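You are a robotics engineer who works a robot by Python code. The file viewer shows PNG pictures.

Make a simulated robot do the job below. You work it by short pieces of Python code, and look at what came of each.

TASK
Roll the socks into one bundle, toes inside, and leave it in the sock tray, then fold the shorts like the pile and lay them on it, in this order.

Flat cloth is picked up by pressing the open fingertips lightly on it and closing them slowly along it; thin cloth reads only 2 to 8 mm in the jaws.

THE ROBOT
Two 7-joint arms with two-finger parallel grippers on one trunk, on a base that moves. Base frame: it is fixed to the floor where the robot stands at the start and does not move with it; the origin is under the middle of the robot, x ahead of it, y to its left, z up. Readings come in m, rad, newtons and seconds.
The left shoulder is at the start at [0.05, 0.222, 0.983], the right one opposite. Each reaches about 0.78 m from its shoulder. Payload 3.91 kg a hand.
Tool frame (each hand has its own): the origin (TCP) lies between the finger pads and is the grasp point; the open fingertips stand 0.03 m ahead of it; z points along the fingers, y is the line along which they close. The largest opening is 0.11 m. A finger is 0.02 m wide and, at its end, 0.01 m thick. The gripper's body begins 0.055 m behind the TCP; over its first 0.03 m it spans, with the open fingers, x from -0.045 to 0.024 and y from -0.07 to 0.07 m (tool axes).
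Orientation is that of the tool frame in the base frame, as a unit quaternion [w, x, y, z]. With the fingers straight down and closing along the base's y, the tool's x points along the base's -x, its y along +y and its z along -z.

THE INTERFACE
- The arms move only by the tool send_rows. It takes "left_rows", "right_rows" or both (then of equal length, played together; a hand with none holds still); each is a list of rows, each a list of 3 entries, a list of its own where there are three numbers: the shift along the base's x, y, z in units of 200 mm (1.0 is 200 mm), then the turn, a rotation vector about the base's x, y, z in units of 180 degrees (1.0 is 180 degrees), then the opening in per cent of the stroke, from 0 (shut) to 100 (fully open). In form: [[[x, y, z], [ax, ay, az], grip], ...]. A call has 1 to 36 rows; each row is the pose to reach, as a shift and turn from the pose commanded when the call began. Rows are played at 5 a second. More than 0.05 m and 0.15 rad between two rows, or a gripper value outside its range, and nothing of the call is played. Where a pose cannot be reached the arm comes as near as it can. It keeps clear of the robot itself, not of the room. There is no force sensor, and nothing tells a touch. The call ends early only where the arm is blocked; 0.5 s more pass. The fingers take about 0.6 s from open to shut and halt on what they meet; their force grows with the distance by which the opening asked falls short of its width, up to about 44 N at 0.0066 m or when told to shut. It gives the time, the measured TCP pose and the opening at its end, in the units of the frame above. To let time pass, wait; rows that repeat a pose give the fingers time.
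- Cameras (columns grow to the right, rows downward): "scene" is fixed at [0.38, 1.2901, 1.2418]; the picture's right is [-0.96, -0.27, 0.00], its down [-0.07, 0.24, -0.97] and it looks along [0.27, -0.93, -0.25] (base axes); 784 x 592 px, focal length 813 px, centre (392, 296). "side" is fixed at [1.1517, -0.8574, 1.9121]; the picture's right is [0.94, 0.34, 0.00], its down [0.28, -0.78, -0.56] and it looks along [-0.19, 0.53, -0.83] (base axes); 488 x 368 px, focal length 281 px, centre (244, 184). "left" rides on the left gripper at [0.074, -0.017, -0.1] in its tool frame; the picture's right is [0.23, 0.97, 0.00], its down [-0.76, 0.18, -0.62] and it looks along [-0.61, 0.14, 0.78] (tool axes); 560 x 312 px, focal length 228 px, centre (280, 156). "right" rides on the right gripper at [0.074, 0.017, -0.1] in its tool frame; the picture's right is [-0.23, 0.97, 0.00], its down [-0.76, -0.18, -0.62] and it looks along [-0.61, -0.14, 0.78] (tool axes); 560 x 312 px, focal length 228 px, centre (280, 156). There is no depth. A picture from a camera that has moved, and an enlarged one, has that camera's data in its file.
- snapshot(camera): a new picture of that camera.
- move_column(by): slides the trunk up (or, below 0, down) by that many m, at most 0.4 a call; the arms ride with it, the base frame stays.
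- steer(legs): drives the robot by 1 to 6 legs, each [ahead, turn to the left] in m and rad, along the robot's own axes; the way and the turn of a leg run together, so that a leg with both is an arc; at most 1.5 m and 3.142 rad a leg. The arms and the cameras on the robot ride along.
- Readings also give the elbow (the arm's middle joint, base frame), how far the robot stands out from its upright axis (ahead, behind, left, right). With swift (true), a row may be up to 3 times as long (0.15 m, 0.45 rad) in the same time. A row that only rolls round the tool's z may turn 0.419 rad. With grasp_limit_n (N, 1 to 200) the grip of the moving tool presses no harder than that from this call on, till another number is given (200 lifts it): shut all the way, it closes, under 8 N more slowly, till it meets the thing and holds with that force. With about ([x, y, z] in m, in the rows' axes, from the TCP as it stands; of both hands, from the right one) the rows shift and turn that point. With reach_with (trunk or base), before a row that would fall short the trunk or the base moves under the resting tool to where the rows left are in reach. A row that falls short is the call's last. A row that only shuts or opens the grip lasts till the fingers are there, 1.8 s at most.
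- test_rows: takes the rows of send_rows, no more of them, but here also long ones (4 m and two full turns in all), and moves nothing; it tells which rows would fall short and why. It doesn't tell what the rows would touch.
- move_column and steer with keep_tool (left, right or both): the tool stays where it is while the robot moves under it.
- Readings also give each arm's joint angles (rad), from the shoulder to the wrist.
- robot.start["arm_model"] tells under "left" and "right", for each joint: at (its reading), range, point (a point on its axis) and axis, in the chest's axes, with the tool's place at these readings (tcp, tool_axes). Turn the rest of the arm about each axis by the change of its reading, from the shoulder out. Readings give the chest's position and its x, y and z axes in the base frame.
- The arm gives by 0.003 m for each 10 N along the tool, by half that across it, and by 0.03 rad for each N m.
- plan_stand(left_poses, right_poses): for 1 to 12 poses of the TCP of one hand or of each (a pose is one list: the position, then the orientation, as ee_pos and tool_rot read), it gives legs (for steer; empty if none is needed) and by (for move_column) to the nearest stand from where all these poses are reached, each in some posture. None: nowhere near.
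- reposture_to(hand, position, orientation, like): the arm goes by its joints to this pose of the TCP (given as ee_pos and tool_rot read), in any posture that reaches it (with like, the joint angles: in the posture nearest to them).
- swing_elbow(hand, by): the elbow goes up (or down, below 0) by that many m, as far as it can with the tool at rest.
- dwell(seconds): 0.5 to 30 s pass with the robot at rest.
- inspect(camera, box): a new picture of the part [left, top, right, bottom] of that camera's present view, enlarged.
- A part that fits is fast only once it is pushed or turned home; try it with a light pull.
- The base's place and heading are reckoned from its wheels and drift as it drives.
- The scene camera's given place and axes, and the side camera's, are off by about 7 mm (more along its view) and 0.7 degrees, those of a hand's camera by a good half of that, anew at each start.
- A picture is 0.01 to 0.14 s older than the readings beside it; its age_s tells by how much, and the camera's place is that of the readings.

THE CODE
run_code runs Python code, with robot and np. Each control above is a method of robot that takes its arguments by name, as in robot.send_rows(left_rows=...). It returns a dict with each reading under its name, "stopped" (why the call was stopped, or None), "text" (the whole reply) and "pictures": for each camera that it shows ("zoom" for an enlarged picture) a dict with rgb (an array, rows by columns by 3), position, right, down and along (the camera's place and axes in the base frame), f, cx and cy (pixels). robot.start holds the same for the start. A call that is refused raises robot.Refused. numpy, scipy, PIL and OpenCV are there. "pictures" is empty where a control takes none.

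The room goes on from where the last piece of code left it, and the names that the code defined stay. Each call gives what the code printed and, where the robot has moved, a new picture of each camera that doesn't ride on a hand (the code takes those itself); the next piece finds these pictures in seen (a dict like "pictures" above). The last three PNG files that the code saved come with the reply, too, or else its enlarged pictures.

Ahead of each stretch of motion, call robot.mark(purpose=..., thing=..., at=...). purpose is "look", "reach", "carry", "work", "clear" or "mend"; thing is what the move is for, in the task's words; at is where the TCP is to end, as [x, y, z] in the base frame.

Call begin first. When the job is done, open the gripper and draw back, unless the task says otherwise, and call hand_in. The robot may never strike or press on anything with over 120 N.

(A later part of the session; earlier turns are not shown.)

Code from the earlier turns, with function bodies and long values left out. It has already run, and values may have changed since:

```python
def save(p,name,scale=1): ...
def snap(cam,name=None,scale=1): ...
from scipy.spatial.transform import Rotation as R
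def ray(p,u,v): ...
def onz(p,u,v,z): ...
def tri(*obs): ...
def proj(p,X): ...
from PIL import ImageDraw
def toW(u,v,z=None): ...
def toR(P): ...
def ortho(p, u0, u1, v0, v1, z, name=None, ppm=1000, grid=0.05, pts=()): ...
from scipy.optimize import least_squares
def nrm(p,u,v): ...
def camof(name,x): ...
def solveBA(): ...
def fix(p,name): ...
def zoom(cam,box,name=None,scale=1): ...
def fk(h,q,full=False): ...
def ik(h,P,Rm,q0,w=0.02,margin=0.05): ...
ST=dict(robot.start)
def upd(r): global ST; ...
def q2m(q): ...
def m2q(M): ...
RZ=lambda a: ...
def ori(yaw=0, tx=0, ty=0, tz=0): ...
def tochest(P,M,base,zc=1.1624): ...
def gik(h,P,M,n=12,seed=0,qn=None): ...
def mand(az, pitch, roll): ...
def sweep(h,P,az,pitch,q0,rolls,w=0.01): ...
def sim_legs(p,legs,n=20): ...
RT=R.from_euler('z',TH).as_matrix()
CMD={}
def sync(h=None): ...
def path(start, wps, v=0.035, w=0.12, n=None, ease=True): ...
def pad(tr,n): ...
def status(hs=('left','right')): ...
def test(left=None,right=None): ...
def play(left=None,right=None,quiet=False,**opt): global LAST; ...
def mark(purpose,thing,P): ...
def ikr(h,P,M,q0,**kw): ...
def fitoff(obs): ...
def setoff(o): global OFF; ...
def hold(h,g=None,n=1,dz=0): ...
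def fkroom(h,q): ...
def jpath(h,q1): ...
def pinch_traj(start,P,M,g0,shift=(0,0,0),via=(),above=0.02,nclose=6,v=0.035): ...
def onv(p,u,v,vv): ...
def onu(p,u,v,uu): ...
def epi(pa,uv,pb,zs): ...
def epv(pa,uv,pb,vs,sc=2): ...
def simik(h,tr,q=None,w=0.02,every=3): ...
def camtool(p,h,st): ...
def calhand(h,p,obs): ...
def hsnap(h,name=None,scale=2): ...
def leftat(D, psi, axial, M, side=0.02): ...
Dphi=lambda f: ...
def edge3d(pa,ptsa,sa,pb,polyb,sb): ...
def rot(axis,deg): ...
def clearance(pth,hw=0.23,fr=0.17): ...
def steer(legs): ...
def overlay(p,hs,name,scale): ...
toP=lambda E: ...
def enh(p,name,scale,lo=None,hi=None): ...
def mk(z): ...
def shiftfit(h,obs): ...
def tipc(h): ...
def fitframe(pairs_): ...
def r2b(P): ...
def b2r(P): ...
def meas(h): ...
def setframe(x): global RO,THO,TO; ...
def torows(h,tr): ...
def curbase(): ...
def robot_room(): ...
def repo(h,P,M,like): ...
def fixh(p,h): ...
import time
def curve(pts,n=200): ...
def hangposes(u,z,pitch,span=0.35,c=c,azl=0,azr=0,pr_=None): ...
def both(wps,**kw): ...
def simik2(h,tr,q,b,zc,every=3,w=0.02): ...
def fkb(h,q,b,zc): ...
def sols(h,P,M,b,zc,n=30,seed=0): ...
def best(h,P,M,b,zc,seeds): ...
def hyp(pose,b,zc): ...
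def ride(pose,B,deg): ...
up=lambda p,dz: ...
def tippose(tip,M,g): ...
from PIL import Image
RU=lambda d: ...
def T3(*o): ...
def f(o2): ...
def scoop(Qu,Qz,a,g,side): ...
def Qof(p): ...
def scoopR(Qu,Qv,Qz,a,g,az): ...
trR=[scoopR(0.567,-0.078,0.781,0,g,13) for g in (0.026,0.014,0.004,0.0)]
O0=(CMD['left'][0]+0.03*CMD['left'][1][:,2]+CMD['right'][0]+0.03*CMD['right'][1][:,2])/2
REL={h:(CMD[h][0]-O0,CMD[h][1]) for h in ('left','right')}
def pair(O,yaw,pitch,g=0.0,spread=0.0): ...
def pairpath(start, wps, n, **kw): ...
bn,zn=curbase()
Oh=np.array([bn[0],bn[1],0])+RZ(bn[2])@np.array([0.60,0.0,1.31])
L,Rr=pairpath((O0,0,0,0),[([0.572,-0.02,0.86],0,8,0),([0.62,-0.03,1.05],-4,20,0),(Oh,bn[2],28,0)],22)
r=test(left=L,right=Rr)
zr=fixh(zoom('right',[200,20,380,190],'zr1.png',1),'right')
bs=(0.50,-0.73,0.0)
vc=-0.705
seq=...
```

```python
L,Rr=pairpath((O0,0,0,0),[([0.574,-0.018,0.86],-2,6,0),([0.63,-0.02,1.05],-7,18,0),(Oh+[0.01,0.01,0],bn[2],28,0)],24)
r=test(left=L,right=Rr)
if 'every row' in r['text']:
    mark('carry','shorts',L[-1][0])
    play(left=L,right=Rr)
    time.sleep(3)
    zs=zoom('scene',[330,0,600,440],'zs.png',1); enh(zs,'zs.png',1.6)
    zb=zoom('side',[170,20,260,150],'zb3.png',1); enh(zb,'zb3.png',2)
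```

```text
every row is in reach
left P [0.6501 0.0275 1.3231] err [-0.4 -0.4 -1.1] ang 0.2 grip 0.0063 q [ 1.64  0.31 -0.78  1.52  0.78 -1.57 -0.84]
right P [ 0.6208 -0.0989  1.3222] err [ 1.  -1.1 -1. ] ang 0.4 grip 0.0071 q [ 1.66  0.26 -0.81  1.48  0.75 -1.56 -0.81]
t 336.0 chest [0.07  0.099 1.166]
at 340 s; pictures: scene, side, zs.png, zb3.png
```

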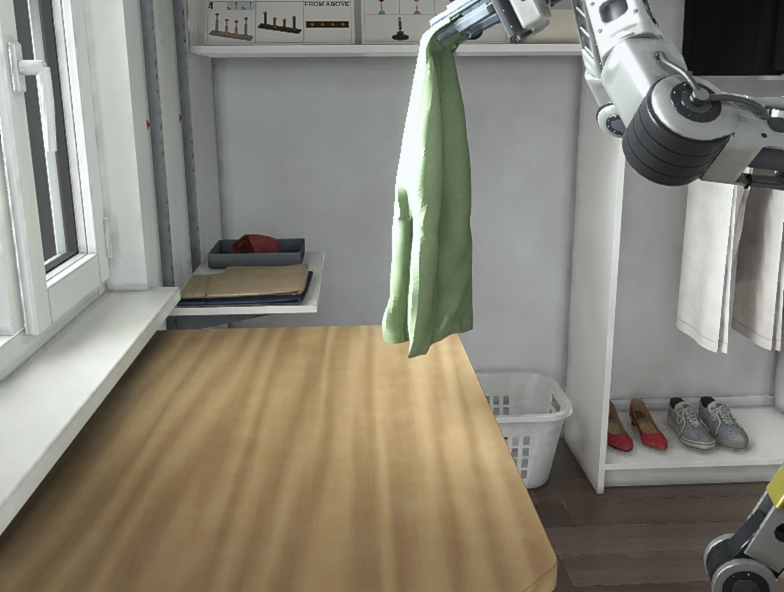

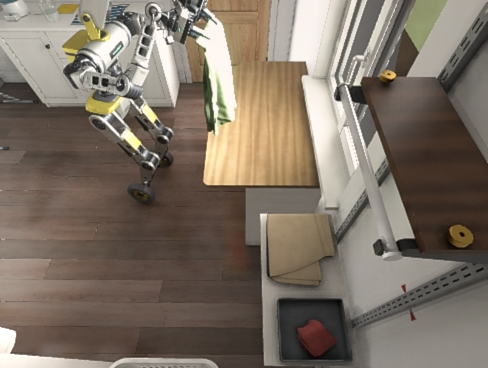

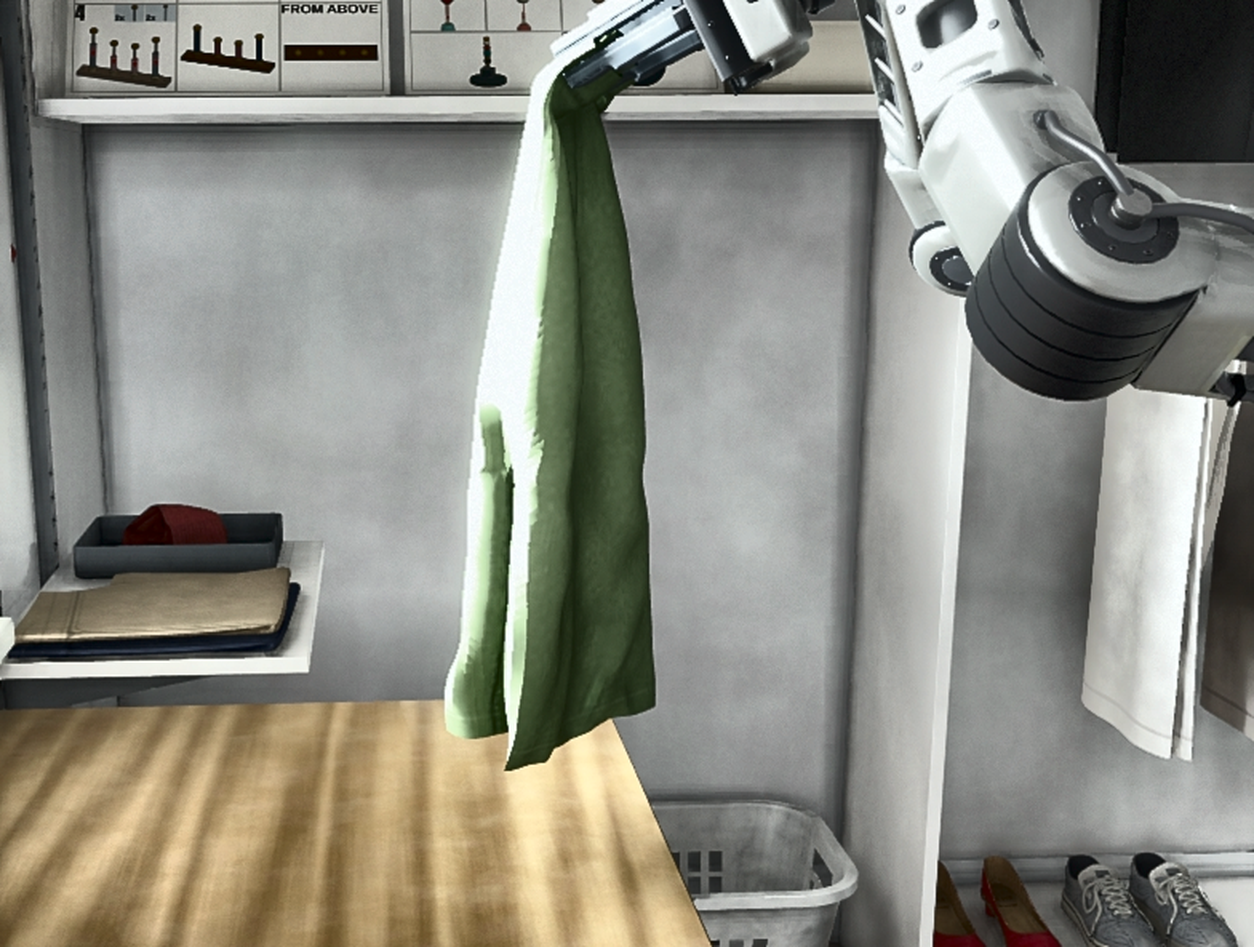

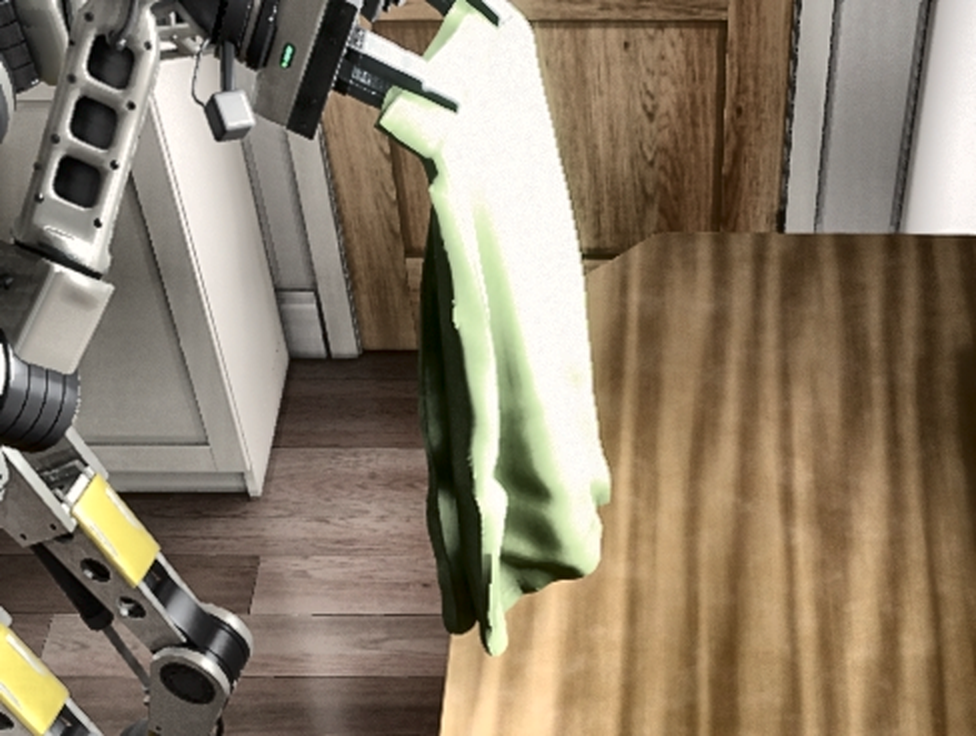

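```python
p0=robot_room(); print(p0)
tgt=np.array([0.455,-0.735,0.0])
for d3 in (0.2,0.3,0.4):
    f=lambda x:np.array(sim_legs(p0,[[0.08,x[0]],[x[1],0],[d3,x[2]]])[-1])-tgt
    s=least_squares(f,[-1.0,0.55,1.2]); legs=[[0.08,s.x[0]],[s.x[1],0],[d3,s.x[2]]]; pth=np.array(sim_legs(p0,legs))
    H=pth[:,:2]+0.63*np.c_[np.cos(pth[:,2]),np.sin(pth[:,2])]
    print(np.round(legs,3).tolist(),clearance(pth),'hand vmin',H[:,1].min().round(2),'umax',H[:,0].max().round(2))
print(onv(zs,510/1.6,770/1.6,0.03),onv(zs,655/1.6,705/1.6,-0.2))
zb=zoom('side',[250,200,350,300],'zb3.png',1); ortho(zb,0.8,1.25,-1.0,-0.55,0.81,'or.png',ppm=2000)
```

```text
[ 0.06833894  0.09852893 -0.24947359]
[[0.08, -1.052], [0.692, 0.0], [0.2, 1.302]] 0.06 hand vmin -1.23 umax 1.08
[[0.08, -1.124], [0.615, 0.0], [0.3, 1.374]] 0.06 hand vmin -1.18 umax 1.08
[[0.08, -1.203], [0.538, 0.0], [0.4, 1.452]] 0.06 hand vmin -1.15 umax 1.09
[0.70825844 0.03       0.87742291] [ 0.57544978 -0.2         0.8480324 ]
at 340 s; pictures: zb3.png, or.png
```

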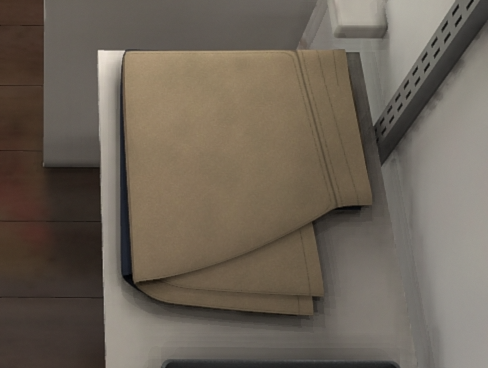

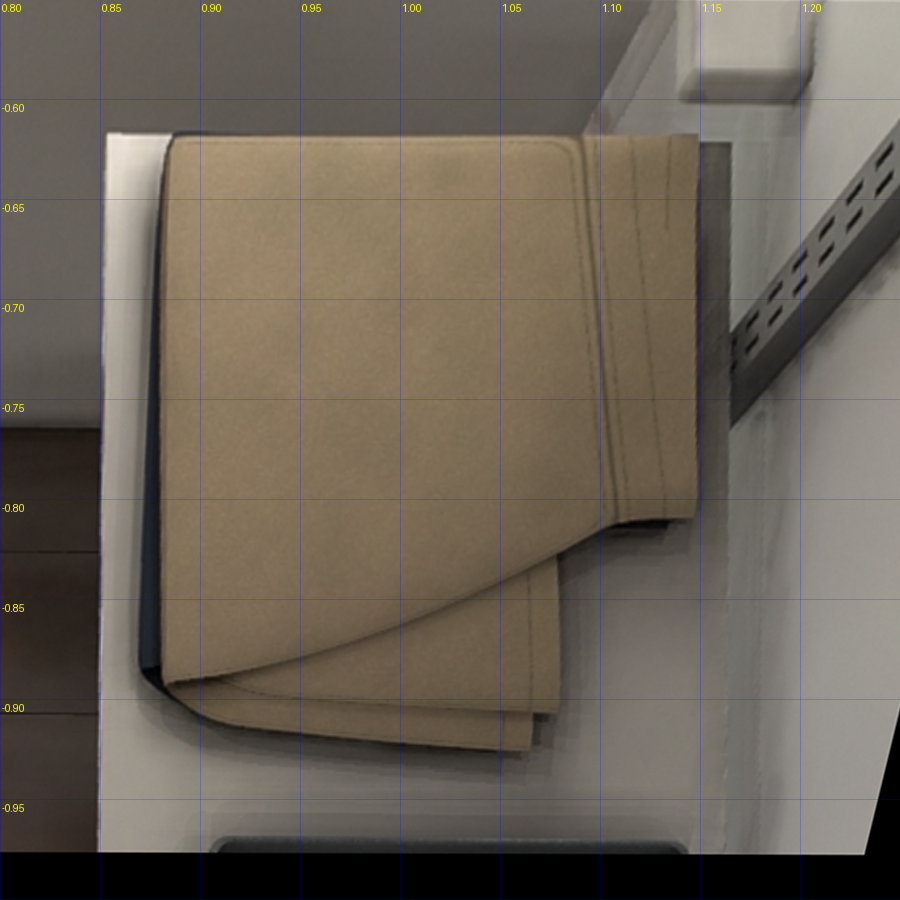

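```python
ps=snap('scene')
Wf=toR(onz(ps,601,492,0.0)); Wb=toR(onz(ps,563,437,0.0)); print('panel front',Wf.round(2),'panel back',Wb.round(2))
print('shelf front right',onu(ps,619,47,Wf[0]).round(2),'back right',onu(ps,582,56,Wf[0]).round(2))
print('shelf front left',onu(ps,190,50,1.19).round(2))
```

```text
panel front [-0.03 -1.21  0.  ] panel back [-0.02 -1.63  0.  ]
shelf front right [-0.03 -1.32  1.36] back right [-0.03 -1.67  1.34]
shelf front left [ 1.19 -1.31  1.34]
at 340 s; pictures: none, as the robot has not moved
```

```python
mark('carry','shorts',np.array([1.065,-0.67,1.32]))
steer(legs); print(curbase())
time.sleep(3)
z1=zoom('scene',[150,0,330,140]); overlay(z1,['left','right'],'ov1.png',1.5)
z2=zoom('side',[250,170,400,290]); overlay(z2,['left','right'],'ov2.png',2)
```

```text
None [ 0.442 -0.722 -0.021]
left P [ 1.0249 -0.6584  1.3228] err [0. 0. 0.] ang 0.0 grip 0.0063 q [ 1.64  0.31 -0.78  1.52  0.77 -1.58 -0.84]
right P [ 1.0245 -0.7863  1.3238] err [0. 0. 0.] ang 0.0 grip 0.0071 q [ 1.66  0.26 -0.81  1.47  0.75 -1.56 -0.81]
t 350.4 chest [ 0.444 -0.721  1.165]
((np.float64(0.44380198206243554), np.float64(-0.7211539771109257), np.float64(-1.2888975570869114)), np.float64(1.1653287837423132))
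at 354 s; pictures: scene, side, ov1.png, ov2.png
```

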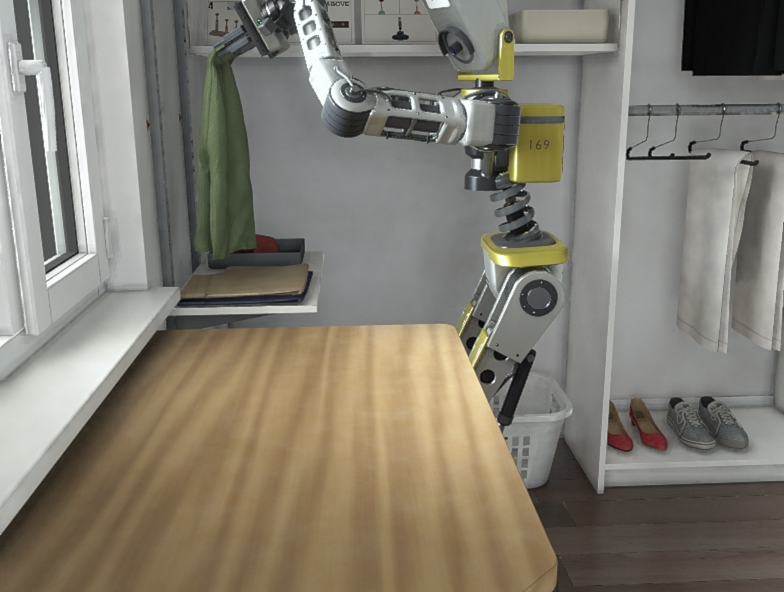

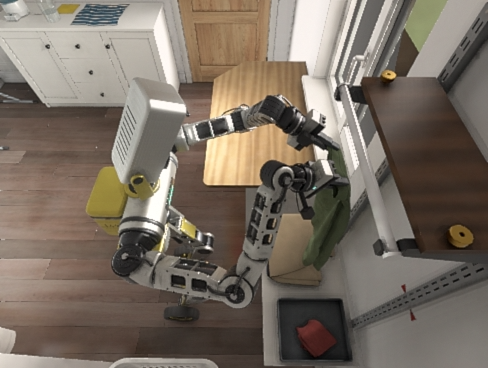

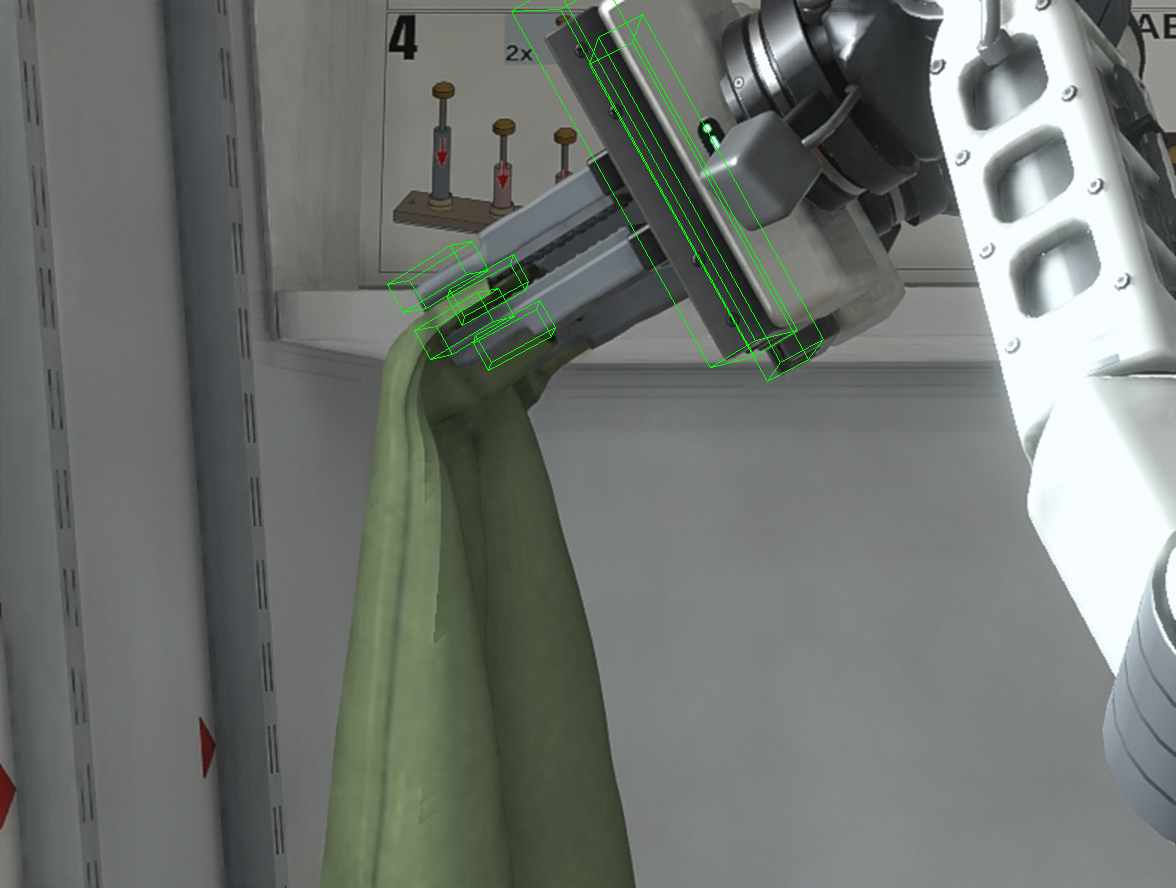

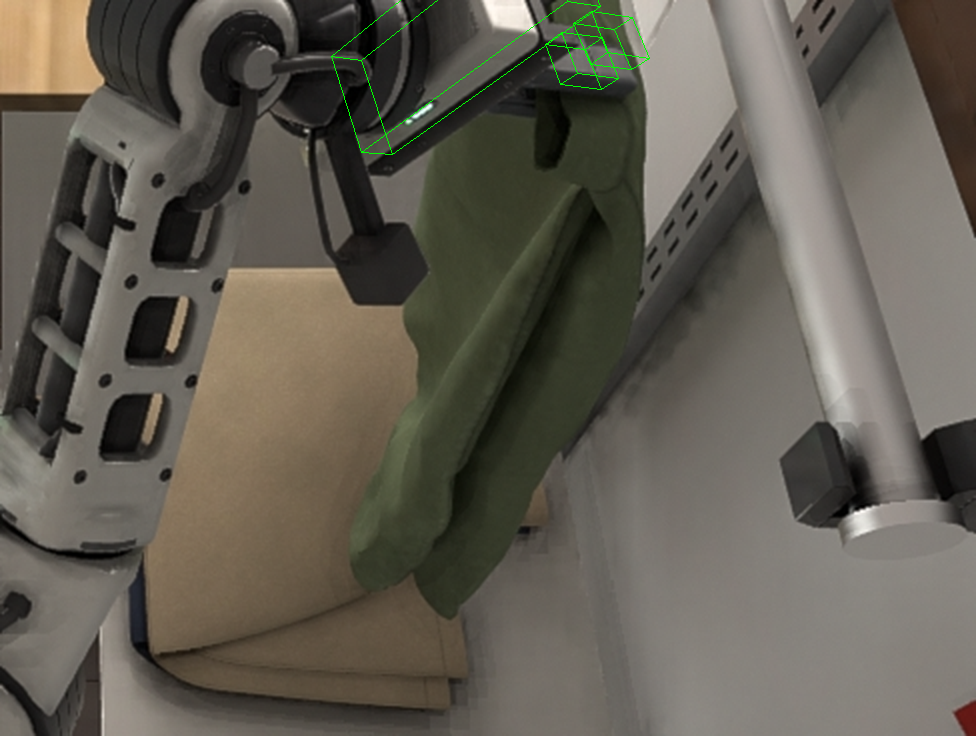

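```python
z2=zoom('side',[290,125,360,200]); overlay(z2,['left','right'],'ov2.png',2)
z4=zoom('side',[100,90,300,330]); im=Image.fromarray(z4['rgb']).resize((976,736),Image.BICUBIC); d=ImageDraw.Draw(im)
for h in ('left','right'):
    q=np.array(ST[h+'_joint angles']); Pc,Mc,pts,axs=fk(h,q,True); bn,zn=curbase(); Rb=RZ(bn[2]); o=np.array([bn[0],bn[1],zn])
    for j in (1,3,5):
        a=Rb@pts[j]+o; ax=Rb@axs[j]
        A=proj(z4,RT@(a-0.05*ax))*2; B_=proj(z4,RT@(a+0.05*ax))*2; d.line([tuple(A),tuple(B_)],fill=(255,0,0),width=1)
        for p_ in (A,B_): d.ellipse([p_[0]-2,p_[1]-2,p_[0]+2,p_[1]+2],fill=(0,255,0))
im.save('ov4.png')
```

```text
at 355 s; pictures: ov2.png, ov4.png
```

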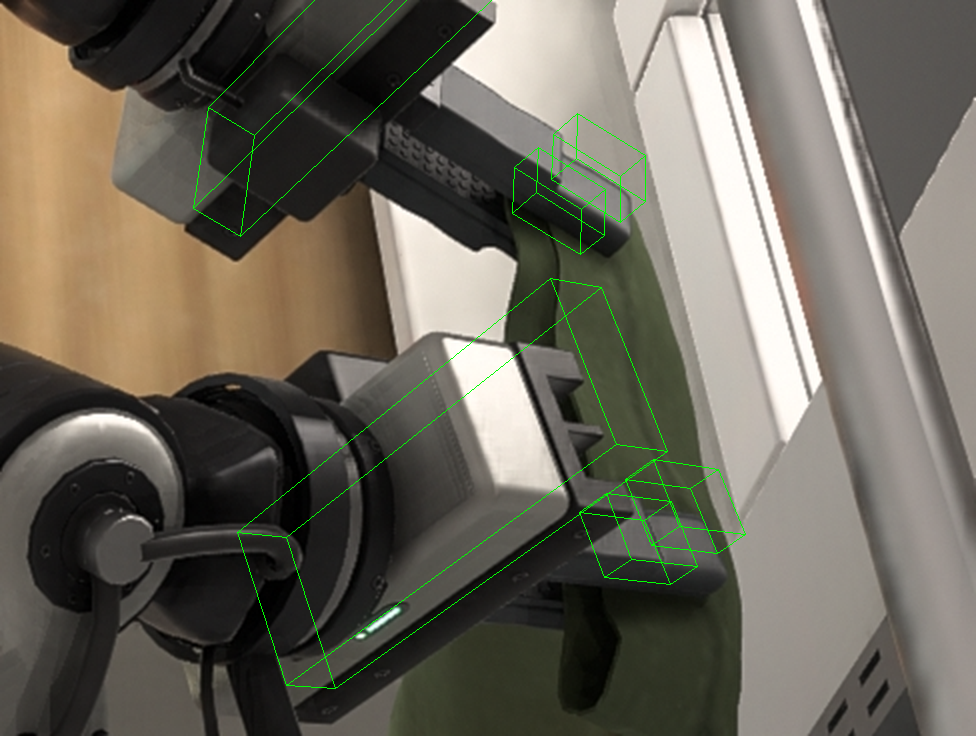

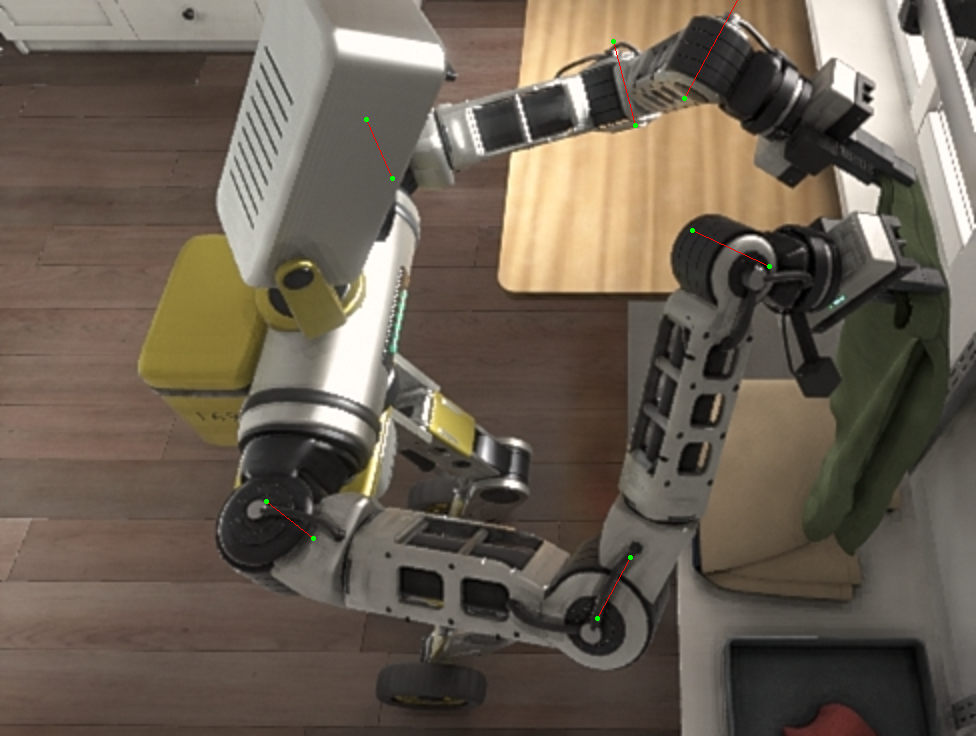

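```python
ol=shiftfit('left',[(z1,1.5,(24,7)),(z2,2,(-15,37))])
PLm,MLm,_=meas('left'); tl_=PLm+0.03*MLm[:,2]
sh=fkroom('right',np.array(ST['right_joint angles']))[2][1]
x=fitframe([(tl_+ol,r2b(tl_)),(sh+np.array([ol[0]-0.002,ol[1]+0.007,ol[2]]),r2b(sh))]); setframe(x); status(); print(curbase())
zs=zoom('scene',[165,170,335,320],'zs.png',1); enh(zs,'zs.png',1.5)
zb=zoom('side',[270,180,370,290],'zb3.png',1); enh(zb,'zb3.png',2)
pl=hsnap('left','l1.png')
```

```text
left [-0.006  -0.0124 -0.0018] [ 0.2  0.1  0.2 -0.1]
frame 18.33 [ 0.0008  0.0176 -0.0011] [-0.5 -0.4  0.   0.5  0.4  0. ]
left P [ 1.0196 -0.6702  1.321 ] err [0. 0. 0.] ang 0.0 grip 0.0063 q [ 1.64  0.31 -0.78  1.52  0.77 -1.58 -0.84]
right P [ 1.0178 -0.7981  1.322 ] err [0. 0. 0.] ang 0.0 grip 0.0071 q [ 1.66  0.26 -0.81  1.47  0.75 -1.56 -0.81]
t 350.4 chest [ 0.438 -0.726  1.164]
((np.float64(0.43781648011916985), np.float64(-0.7262829996282889), np.float64(-1.9443735421305024)), np.float64(1.1635329361987667))
at 355 s; pictures: zs.png, zb3.png, l1.png
```

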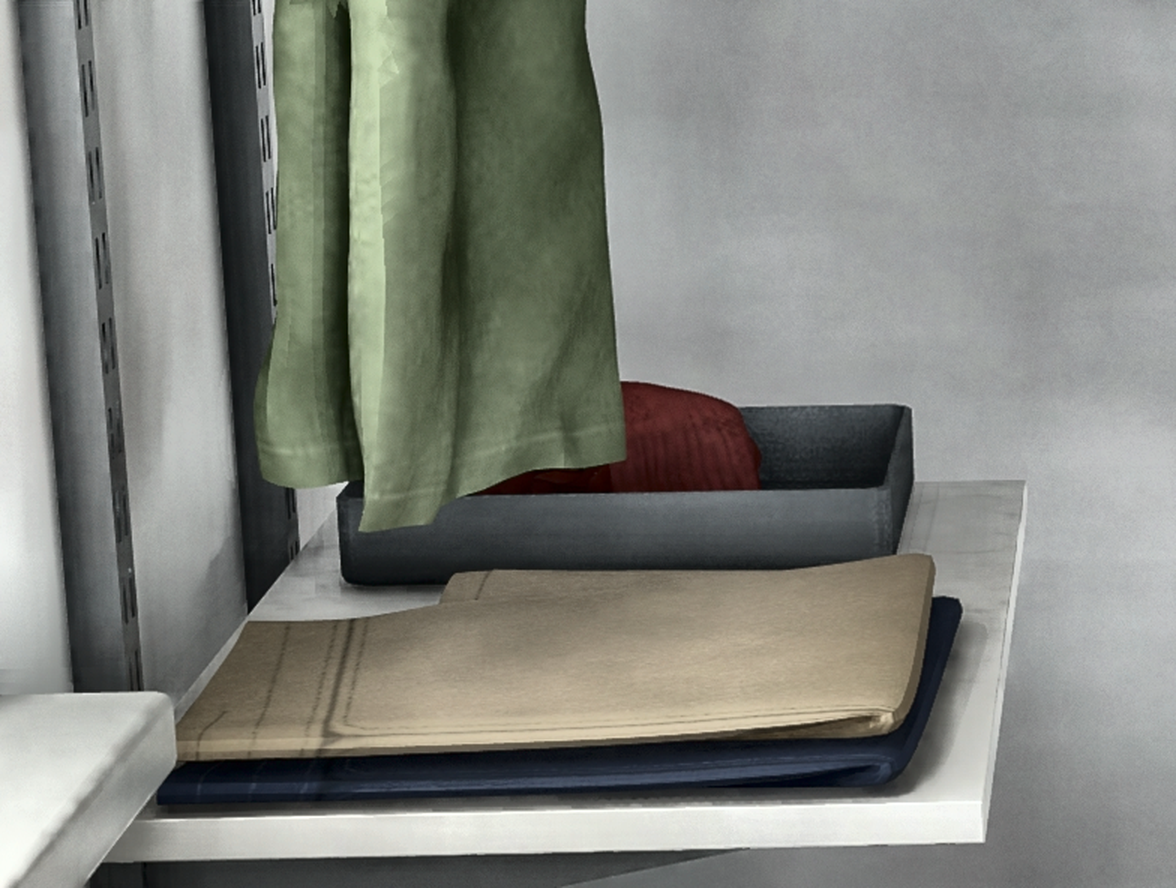

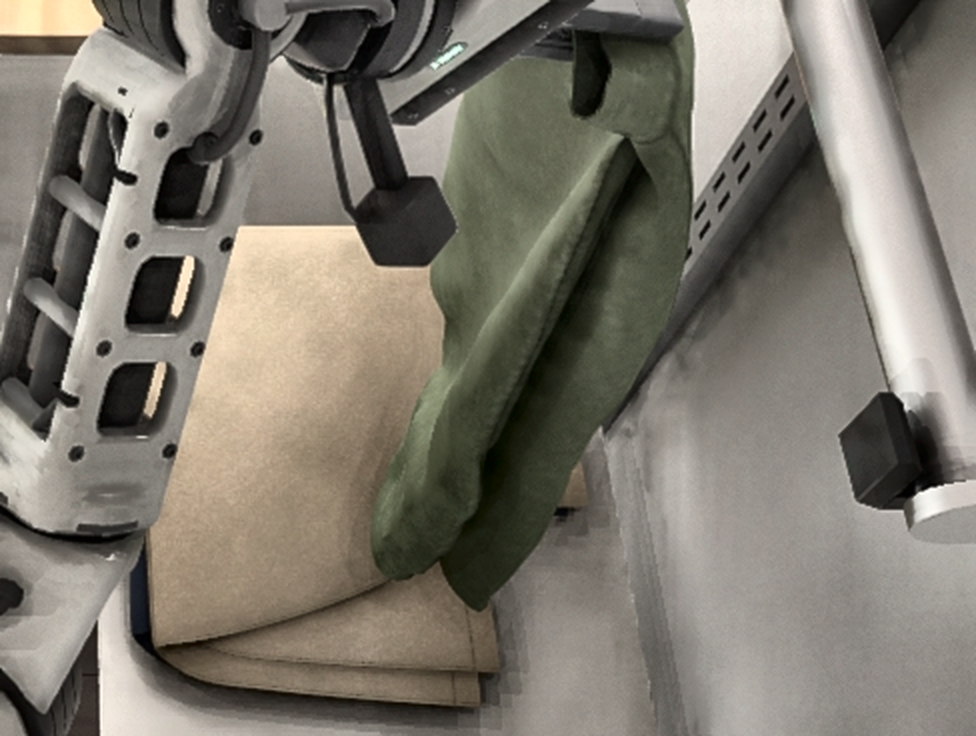

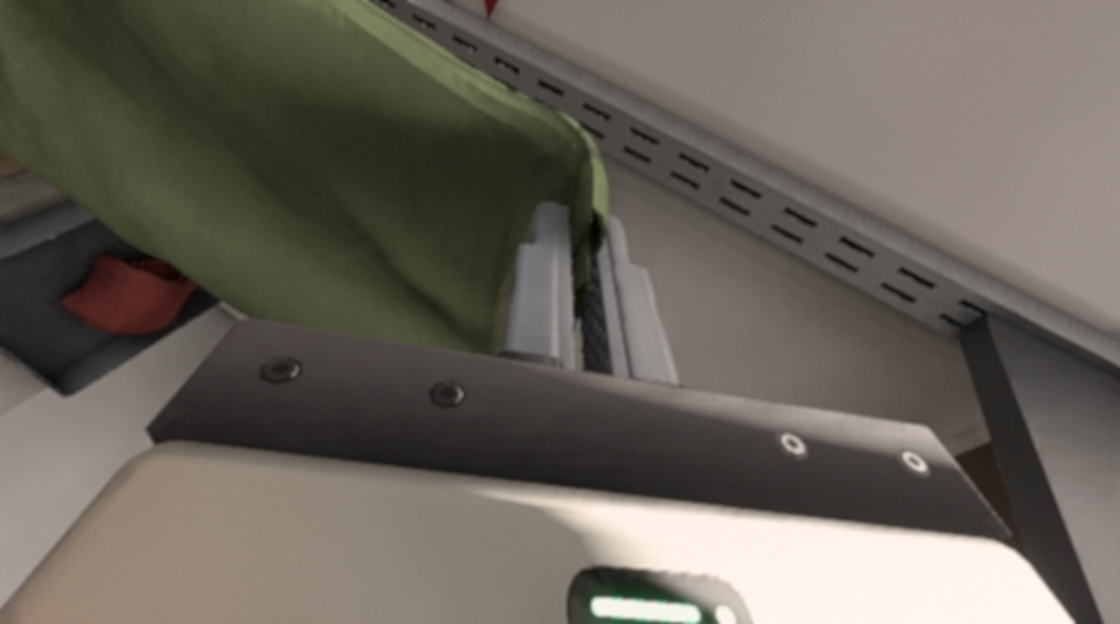

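```python
T3((zs,625/1.5,458/1.5),(zb,385/2,575/2))
T3((zs,435/1.5,522/1.5),(zb,437/2,300/2))
print([onv(zs,362/1.5,532/1.5,v).round(3) for v in (-0.62,-0.65,-0.68)])
print([onv(zs,262/1.5,480/1.5,v).round(3) for v in (-0.66,-0.72,-0.78)])
print([toR(onz(zb,482/2,610/2,z)).round(3) for z in (0.85,0.865,0.88)])
print('pile',onv(zs,890/1.5,708/1.5,-0.618).round(3),onv(zs,600/1.5,735/1.5,-0.618).round(3),onv(zs,190/1.5,740/1.5,-0.618).round(3),onv(zs,930/1.5,555/1.5,-0.89).round(3))
zs3=zoom('scene',[170,20,290,270],'zs3.png',1); enh(zs3,'zs3.png',1.6)
for x,y in [(0,0)]: pass
print(CMD['left'][0]+0.03*CMD['left'][1][:,2],CMD['right'][0]+0.03*CMD['right'][1][:,2])
```

```text
[ 1.007 -0.866  0.861] [0.0026, 0.0026]
[ 1.059 -0.7    0.87 ] [0.0006, 0.0006]
[array([ 1.073, -0.62 ,  0.883]), array([ 1.078, -0.65 ,  0.877]), array([ 1.083, -0.68 ,  0.87 ])]
[array([ 1.114, -0.66 ,  0.895]), array([ 1.125, -0.72 ,  0.883]), array([ 1.136, -0.78 ,  0.871])]
[array([ 1.064, -0.882,  0.85 ]), array([ 1.06 , -0.887,  0.865]), array([ 1.056, -0.891,  0.88 ])]
pile [ 0.887 -0.618  0.815] [ 0.992 -0.618  0.807] [ 1.138 -0.618  0.808] [ 0.882 -0.89   0.812]
[ 1.04513553 -0.67772671  1.30725641] [ 1.04370271 -0.79208009  1.30823905]
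at 355 s; pictures: zs3.png
```

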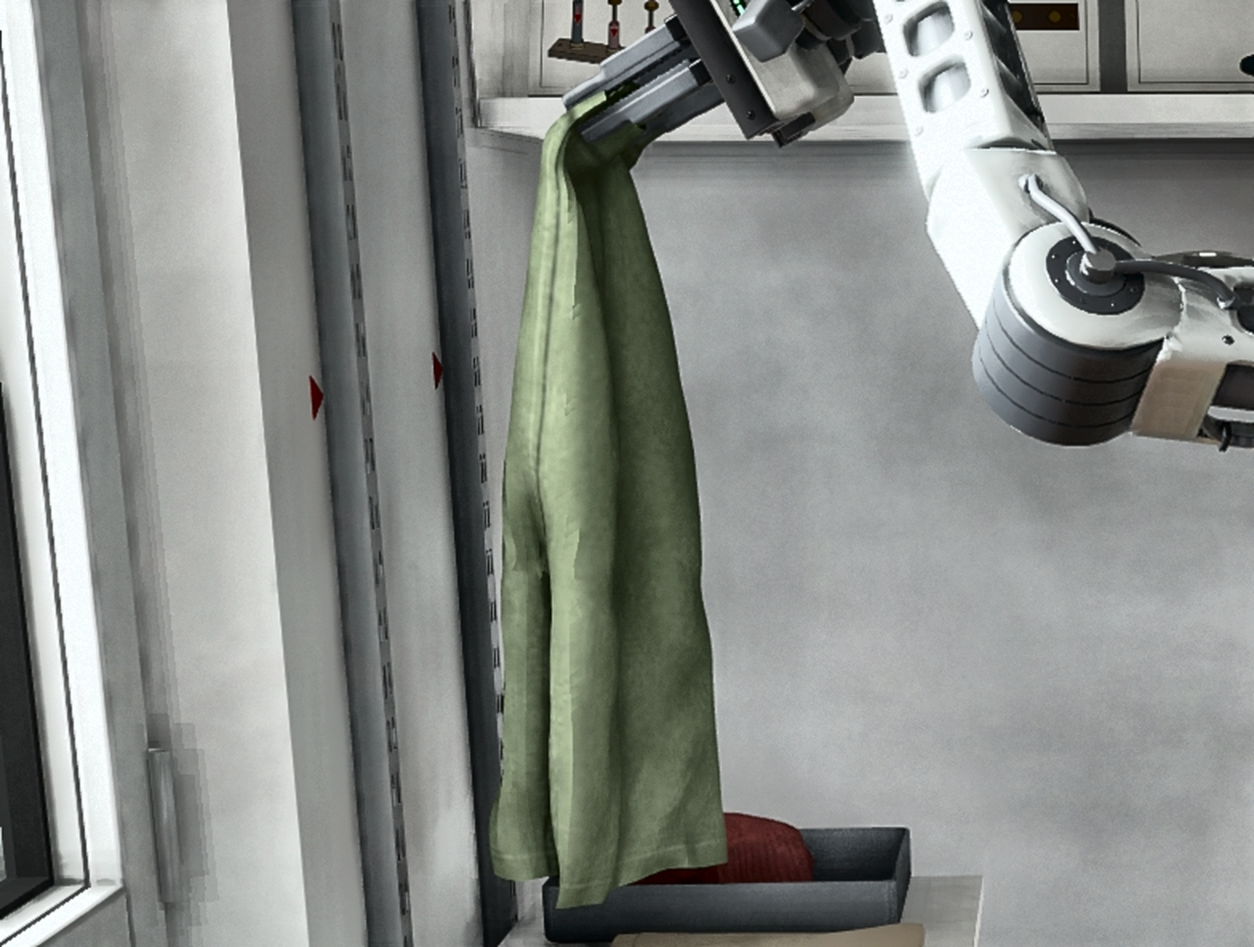

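```python
Oc=(CMD['left'][0]+0.03*CMD['left'][1][:,2]+CMD['right'][0]+0.03*CMD['right'][1][:,2])/2
Rm=CMD['left'][1]@REL['left'][1].T; yaw0,pit0,_=R.from_matrix(Rm).as_euler('ZYX',degrees=True); print(Oc,yaw0,pit0)
cur=(Oc,yaw0,pit0,0)
A=([1.082,-0.718,1.277],10,30,0)
L1,R1=pairpath(cur,[A],9)
D=([0.925,-0.712,1.14],3,42,0)
L2,R2=pairpath(A,[([1.055,-0.717,1.243],10,33,0),([0.99,-0.715,1.19],7,38,0),D],14)
simik('left',L1+L2,every=7); simik('right',R1+R2,every=7)
r=test(left=L1+L2,right=R1+R2)
if 'every row' in r['text']:
    mark('carry','shorts (legs onto the pile)',L2[-1][0])
    play(left=L1+L2,right=R1+R2); cur=D
    time.sleep(1)
    zs=zoom('scene',[165,130,365,320],'zs.png',1); enh(zs,'zs.png',1.5)
    zb=zoom('side',[250,200,350,300],'zb3.png',1); ortho(zb,0.8,1.25,-1.0,-0.55,0.82,'or.png',ppm=2000)
```

```text
[ 1.04441912 -0.7349034   1.30774773] -1.757381222524401 28.091377846046534
0 [ 1.64  0.31 -0.78  1.51  0.76 -1.58 -0.83] 0.0 0.0
7 [ 1.63  0.28 -0.86  1.46  0.63 -1.62 -0.7 ] 0.0 0.0
14 [ 1.48  0.37 -0.84  1.77  0.69 -1.77 -0.57] 0.0 0.0
21 [ 1.3   0.48 -0.79  2.15  0.81 -1.89 -0.42] 0.0 0.0
22 [ 1.29  0.48 -0.78  2.17  0.82 -1.9  -0.42] 0.0 0.0
0 [ 1.66  0.26 -0.81  1.47  0.75 -1.55 -0.82] 0.0 0.0
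7 [ 1.61  0.22 -0.78  1.26  0.88 -1.35 -1.09] 0.0 0.0
14 [ 1.46  0.31 -0.8   1.61  0.87 -1.51 -0.88] 0.0 0.0
21 [ 1.32  0.38 -0.85  2.03  0.83 -1.75 -0.53] 0.0 0.0
22 [ 1.32  0.38 -0.85  2.05  0.83 -1.77 -0.51] 0.0 0.0
every row is in reach
left P [ 0.9001 -0.6469  1.1594] err [ 0.9  1.6 -0.8] ang 0.2 grip 0.0063 q [ 1.43  0.59 -0.94  2.17  0.93 -1.77 -0.31]
right P [ 0.9078 -0.7789  1.1584] err [ 0.4 -1.1 -0.5] ang 0.3 grip 0.007 q [ 1.32  0.37 -0.85  2.04  0.83 -1.77 -0.52]
t 360.1 chest [ 0.437 -0.726  1.161]
at 361 s; pictures: scene, side, zs.png, zb3.png, or.png
```

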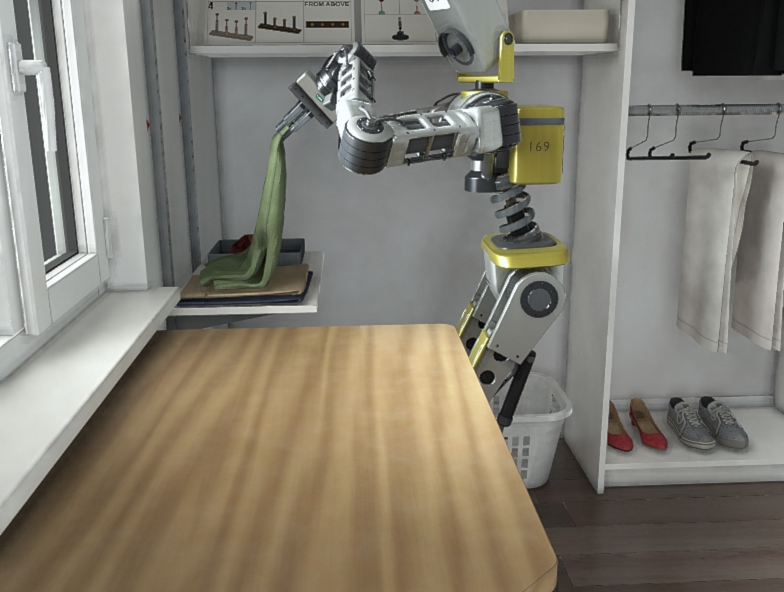

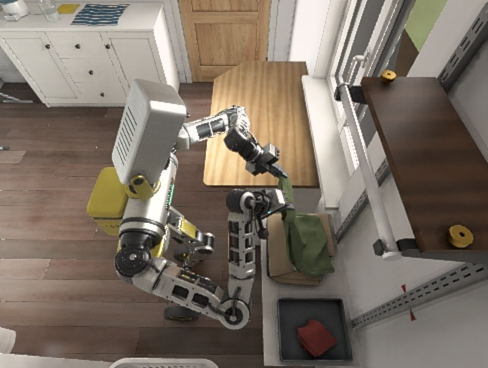

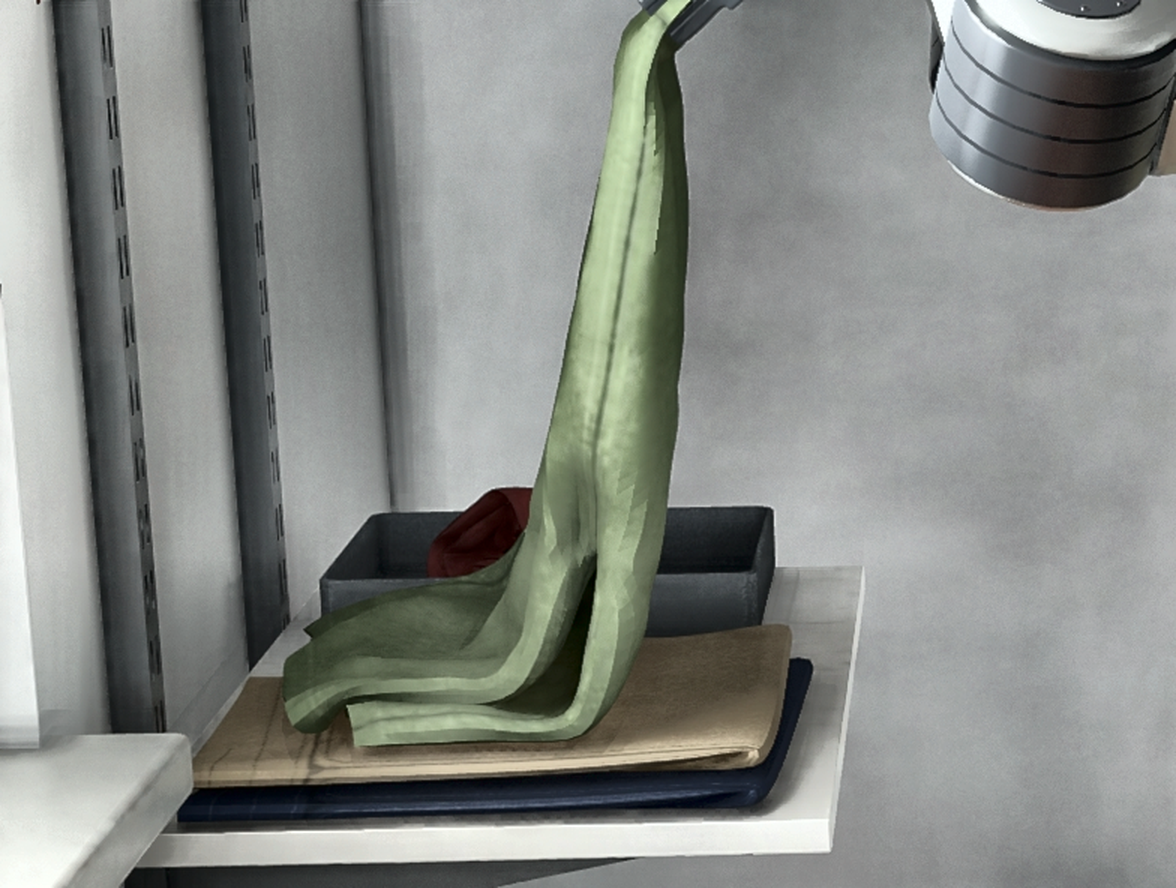

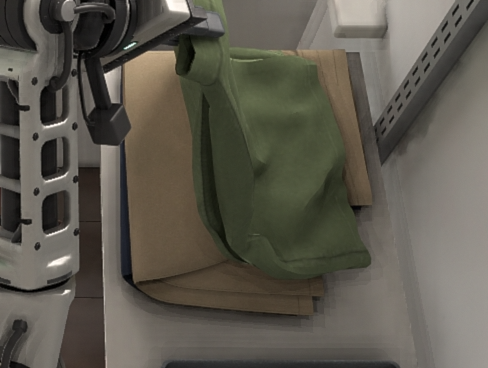

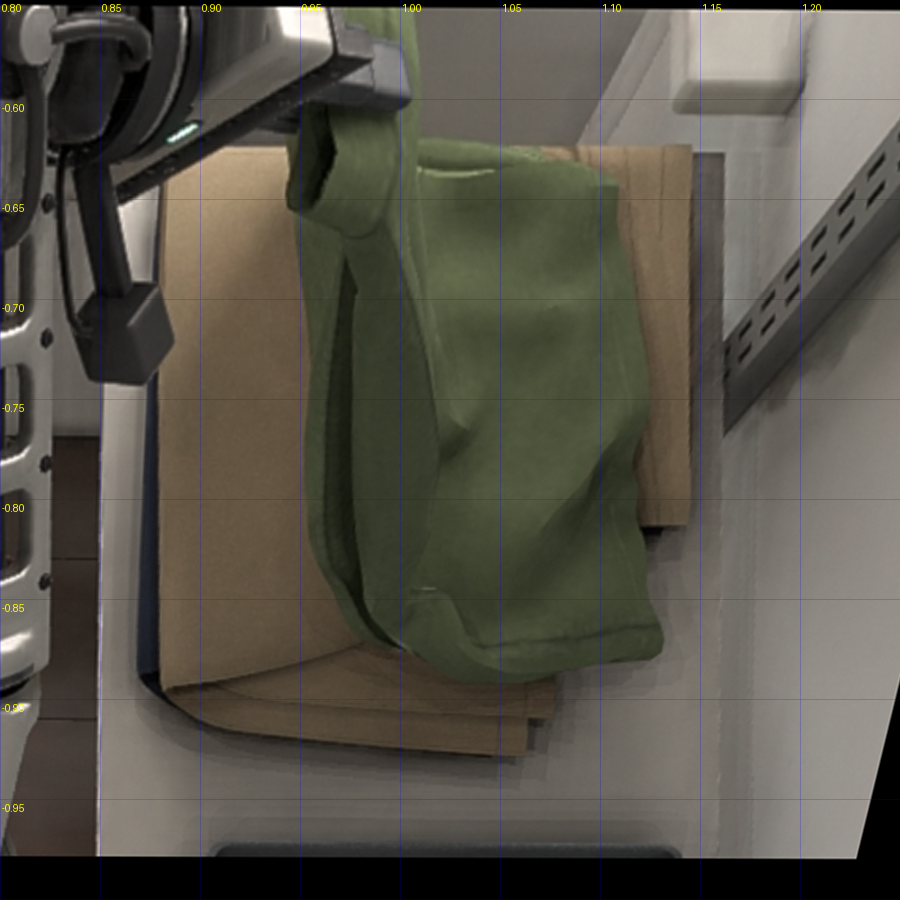

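```python
I_=([1.092,-0.709,0.868],0,72,0)
for ue,pe in [(0.872,50),(0.88,50),(0.89,50)]:
    wps=[([ue,-0.71,1.092],0,pe,0),([ue+0.025,-0.709,1.045],0,55,0),([0.98,-0.709,0.992],0,63,0),([1.05,-0.709,0.925],0,69,0),I_]
    L,Rr=pairpath(cur,wps,26)
    r=test(left=L,right=Rr)
    if 'every row' in r['text']: break
print(ue); simik('left',L,every=6); simik('right',Rr,every=6)
if 'every row' in r['text']:
    mark('work','shorts (fold the waist over)',L[-1][0])
    play(left=L,right=Rr); cur=I_
    time.sleep(1)
    zs=zoom('scene',[160,180,340,320],'zs.png',1); enh(zs,'zs.png',1.5)
    zb=zoom('side',[250,200,350,300],'zb3.png',1); enh(zb,'zb3.png',2)
    pl=hsnap('left','l1.png')
```

```text
every row is in reach
0.872
0 [ 1.43  0.59 -0.94  2.18  0.95 -1.79 -0.3 ] 0.0 0.0
6 [ 1.28  0.65 -0.95  2.27  1.02 -1.75 -0.27] 0.0 0.0
12 [ 1.21  0.6  -1.01  1.91  1.01 -1.57 -0.49] 0.0 0.0
18 [ 1.2   0.46 -1.05  1.46  1.04 -1.43 -0.74] 0.0 0.0
24 [ 1.2   0.26 -1.08  0.92  1.07 -1.26 -1.02] 0.0 0.0
25 [ 1.21  0.24 -1.08  0.88  1.07 -1.25 -1.04] 0.0 0.0
0 [ 1.32  0.37 -0.85  2.07  0.84 -1.79 -0.49] 0.0 0.0
6 [ 1.19  0.37 -0.9   2.15  0.86 -1.87 -0.34] 0.0 0.0
12 [ 1.15  0.34 -0.94  1.79  0.87 -1.67 -0.55] 0.0 0.0
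18 [ 1.16  0.22 -0.96  1.32  0.89 -1.48 -0.8 ] 0.0 0.0
24 [ 1.22 -0.   -0.97  0.67  0.94 -1.25 -1.11] 0.0 0.0
25 [ 1.23 -0.02 -0.97  0.62  0.94 -1.23 -1.13] 0.0 0.0
left P [ 1.0816 -0.6435  0.8977] err [-1.1  0.7  1. ] ang 0.3 grip 0.0063 q [ 1.22  0.26 -1.12  0.9   1.1  -1.23 -1.03]
right P [ 1.0825 -0.7732  0.8955] err [-0.8  0.6  0.7] ang 0.1 grip 0.007 q [ 1.26  0.   -1.11  0.63  1.08 -1.19 -1.1 ]
t 366.3 chest [ 0.439 -0.727  1.162]
at 366 s; pictures: scene, side, zs.png, zb3.png, l1.png
```

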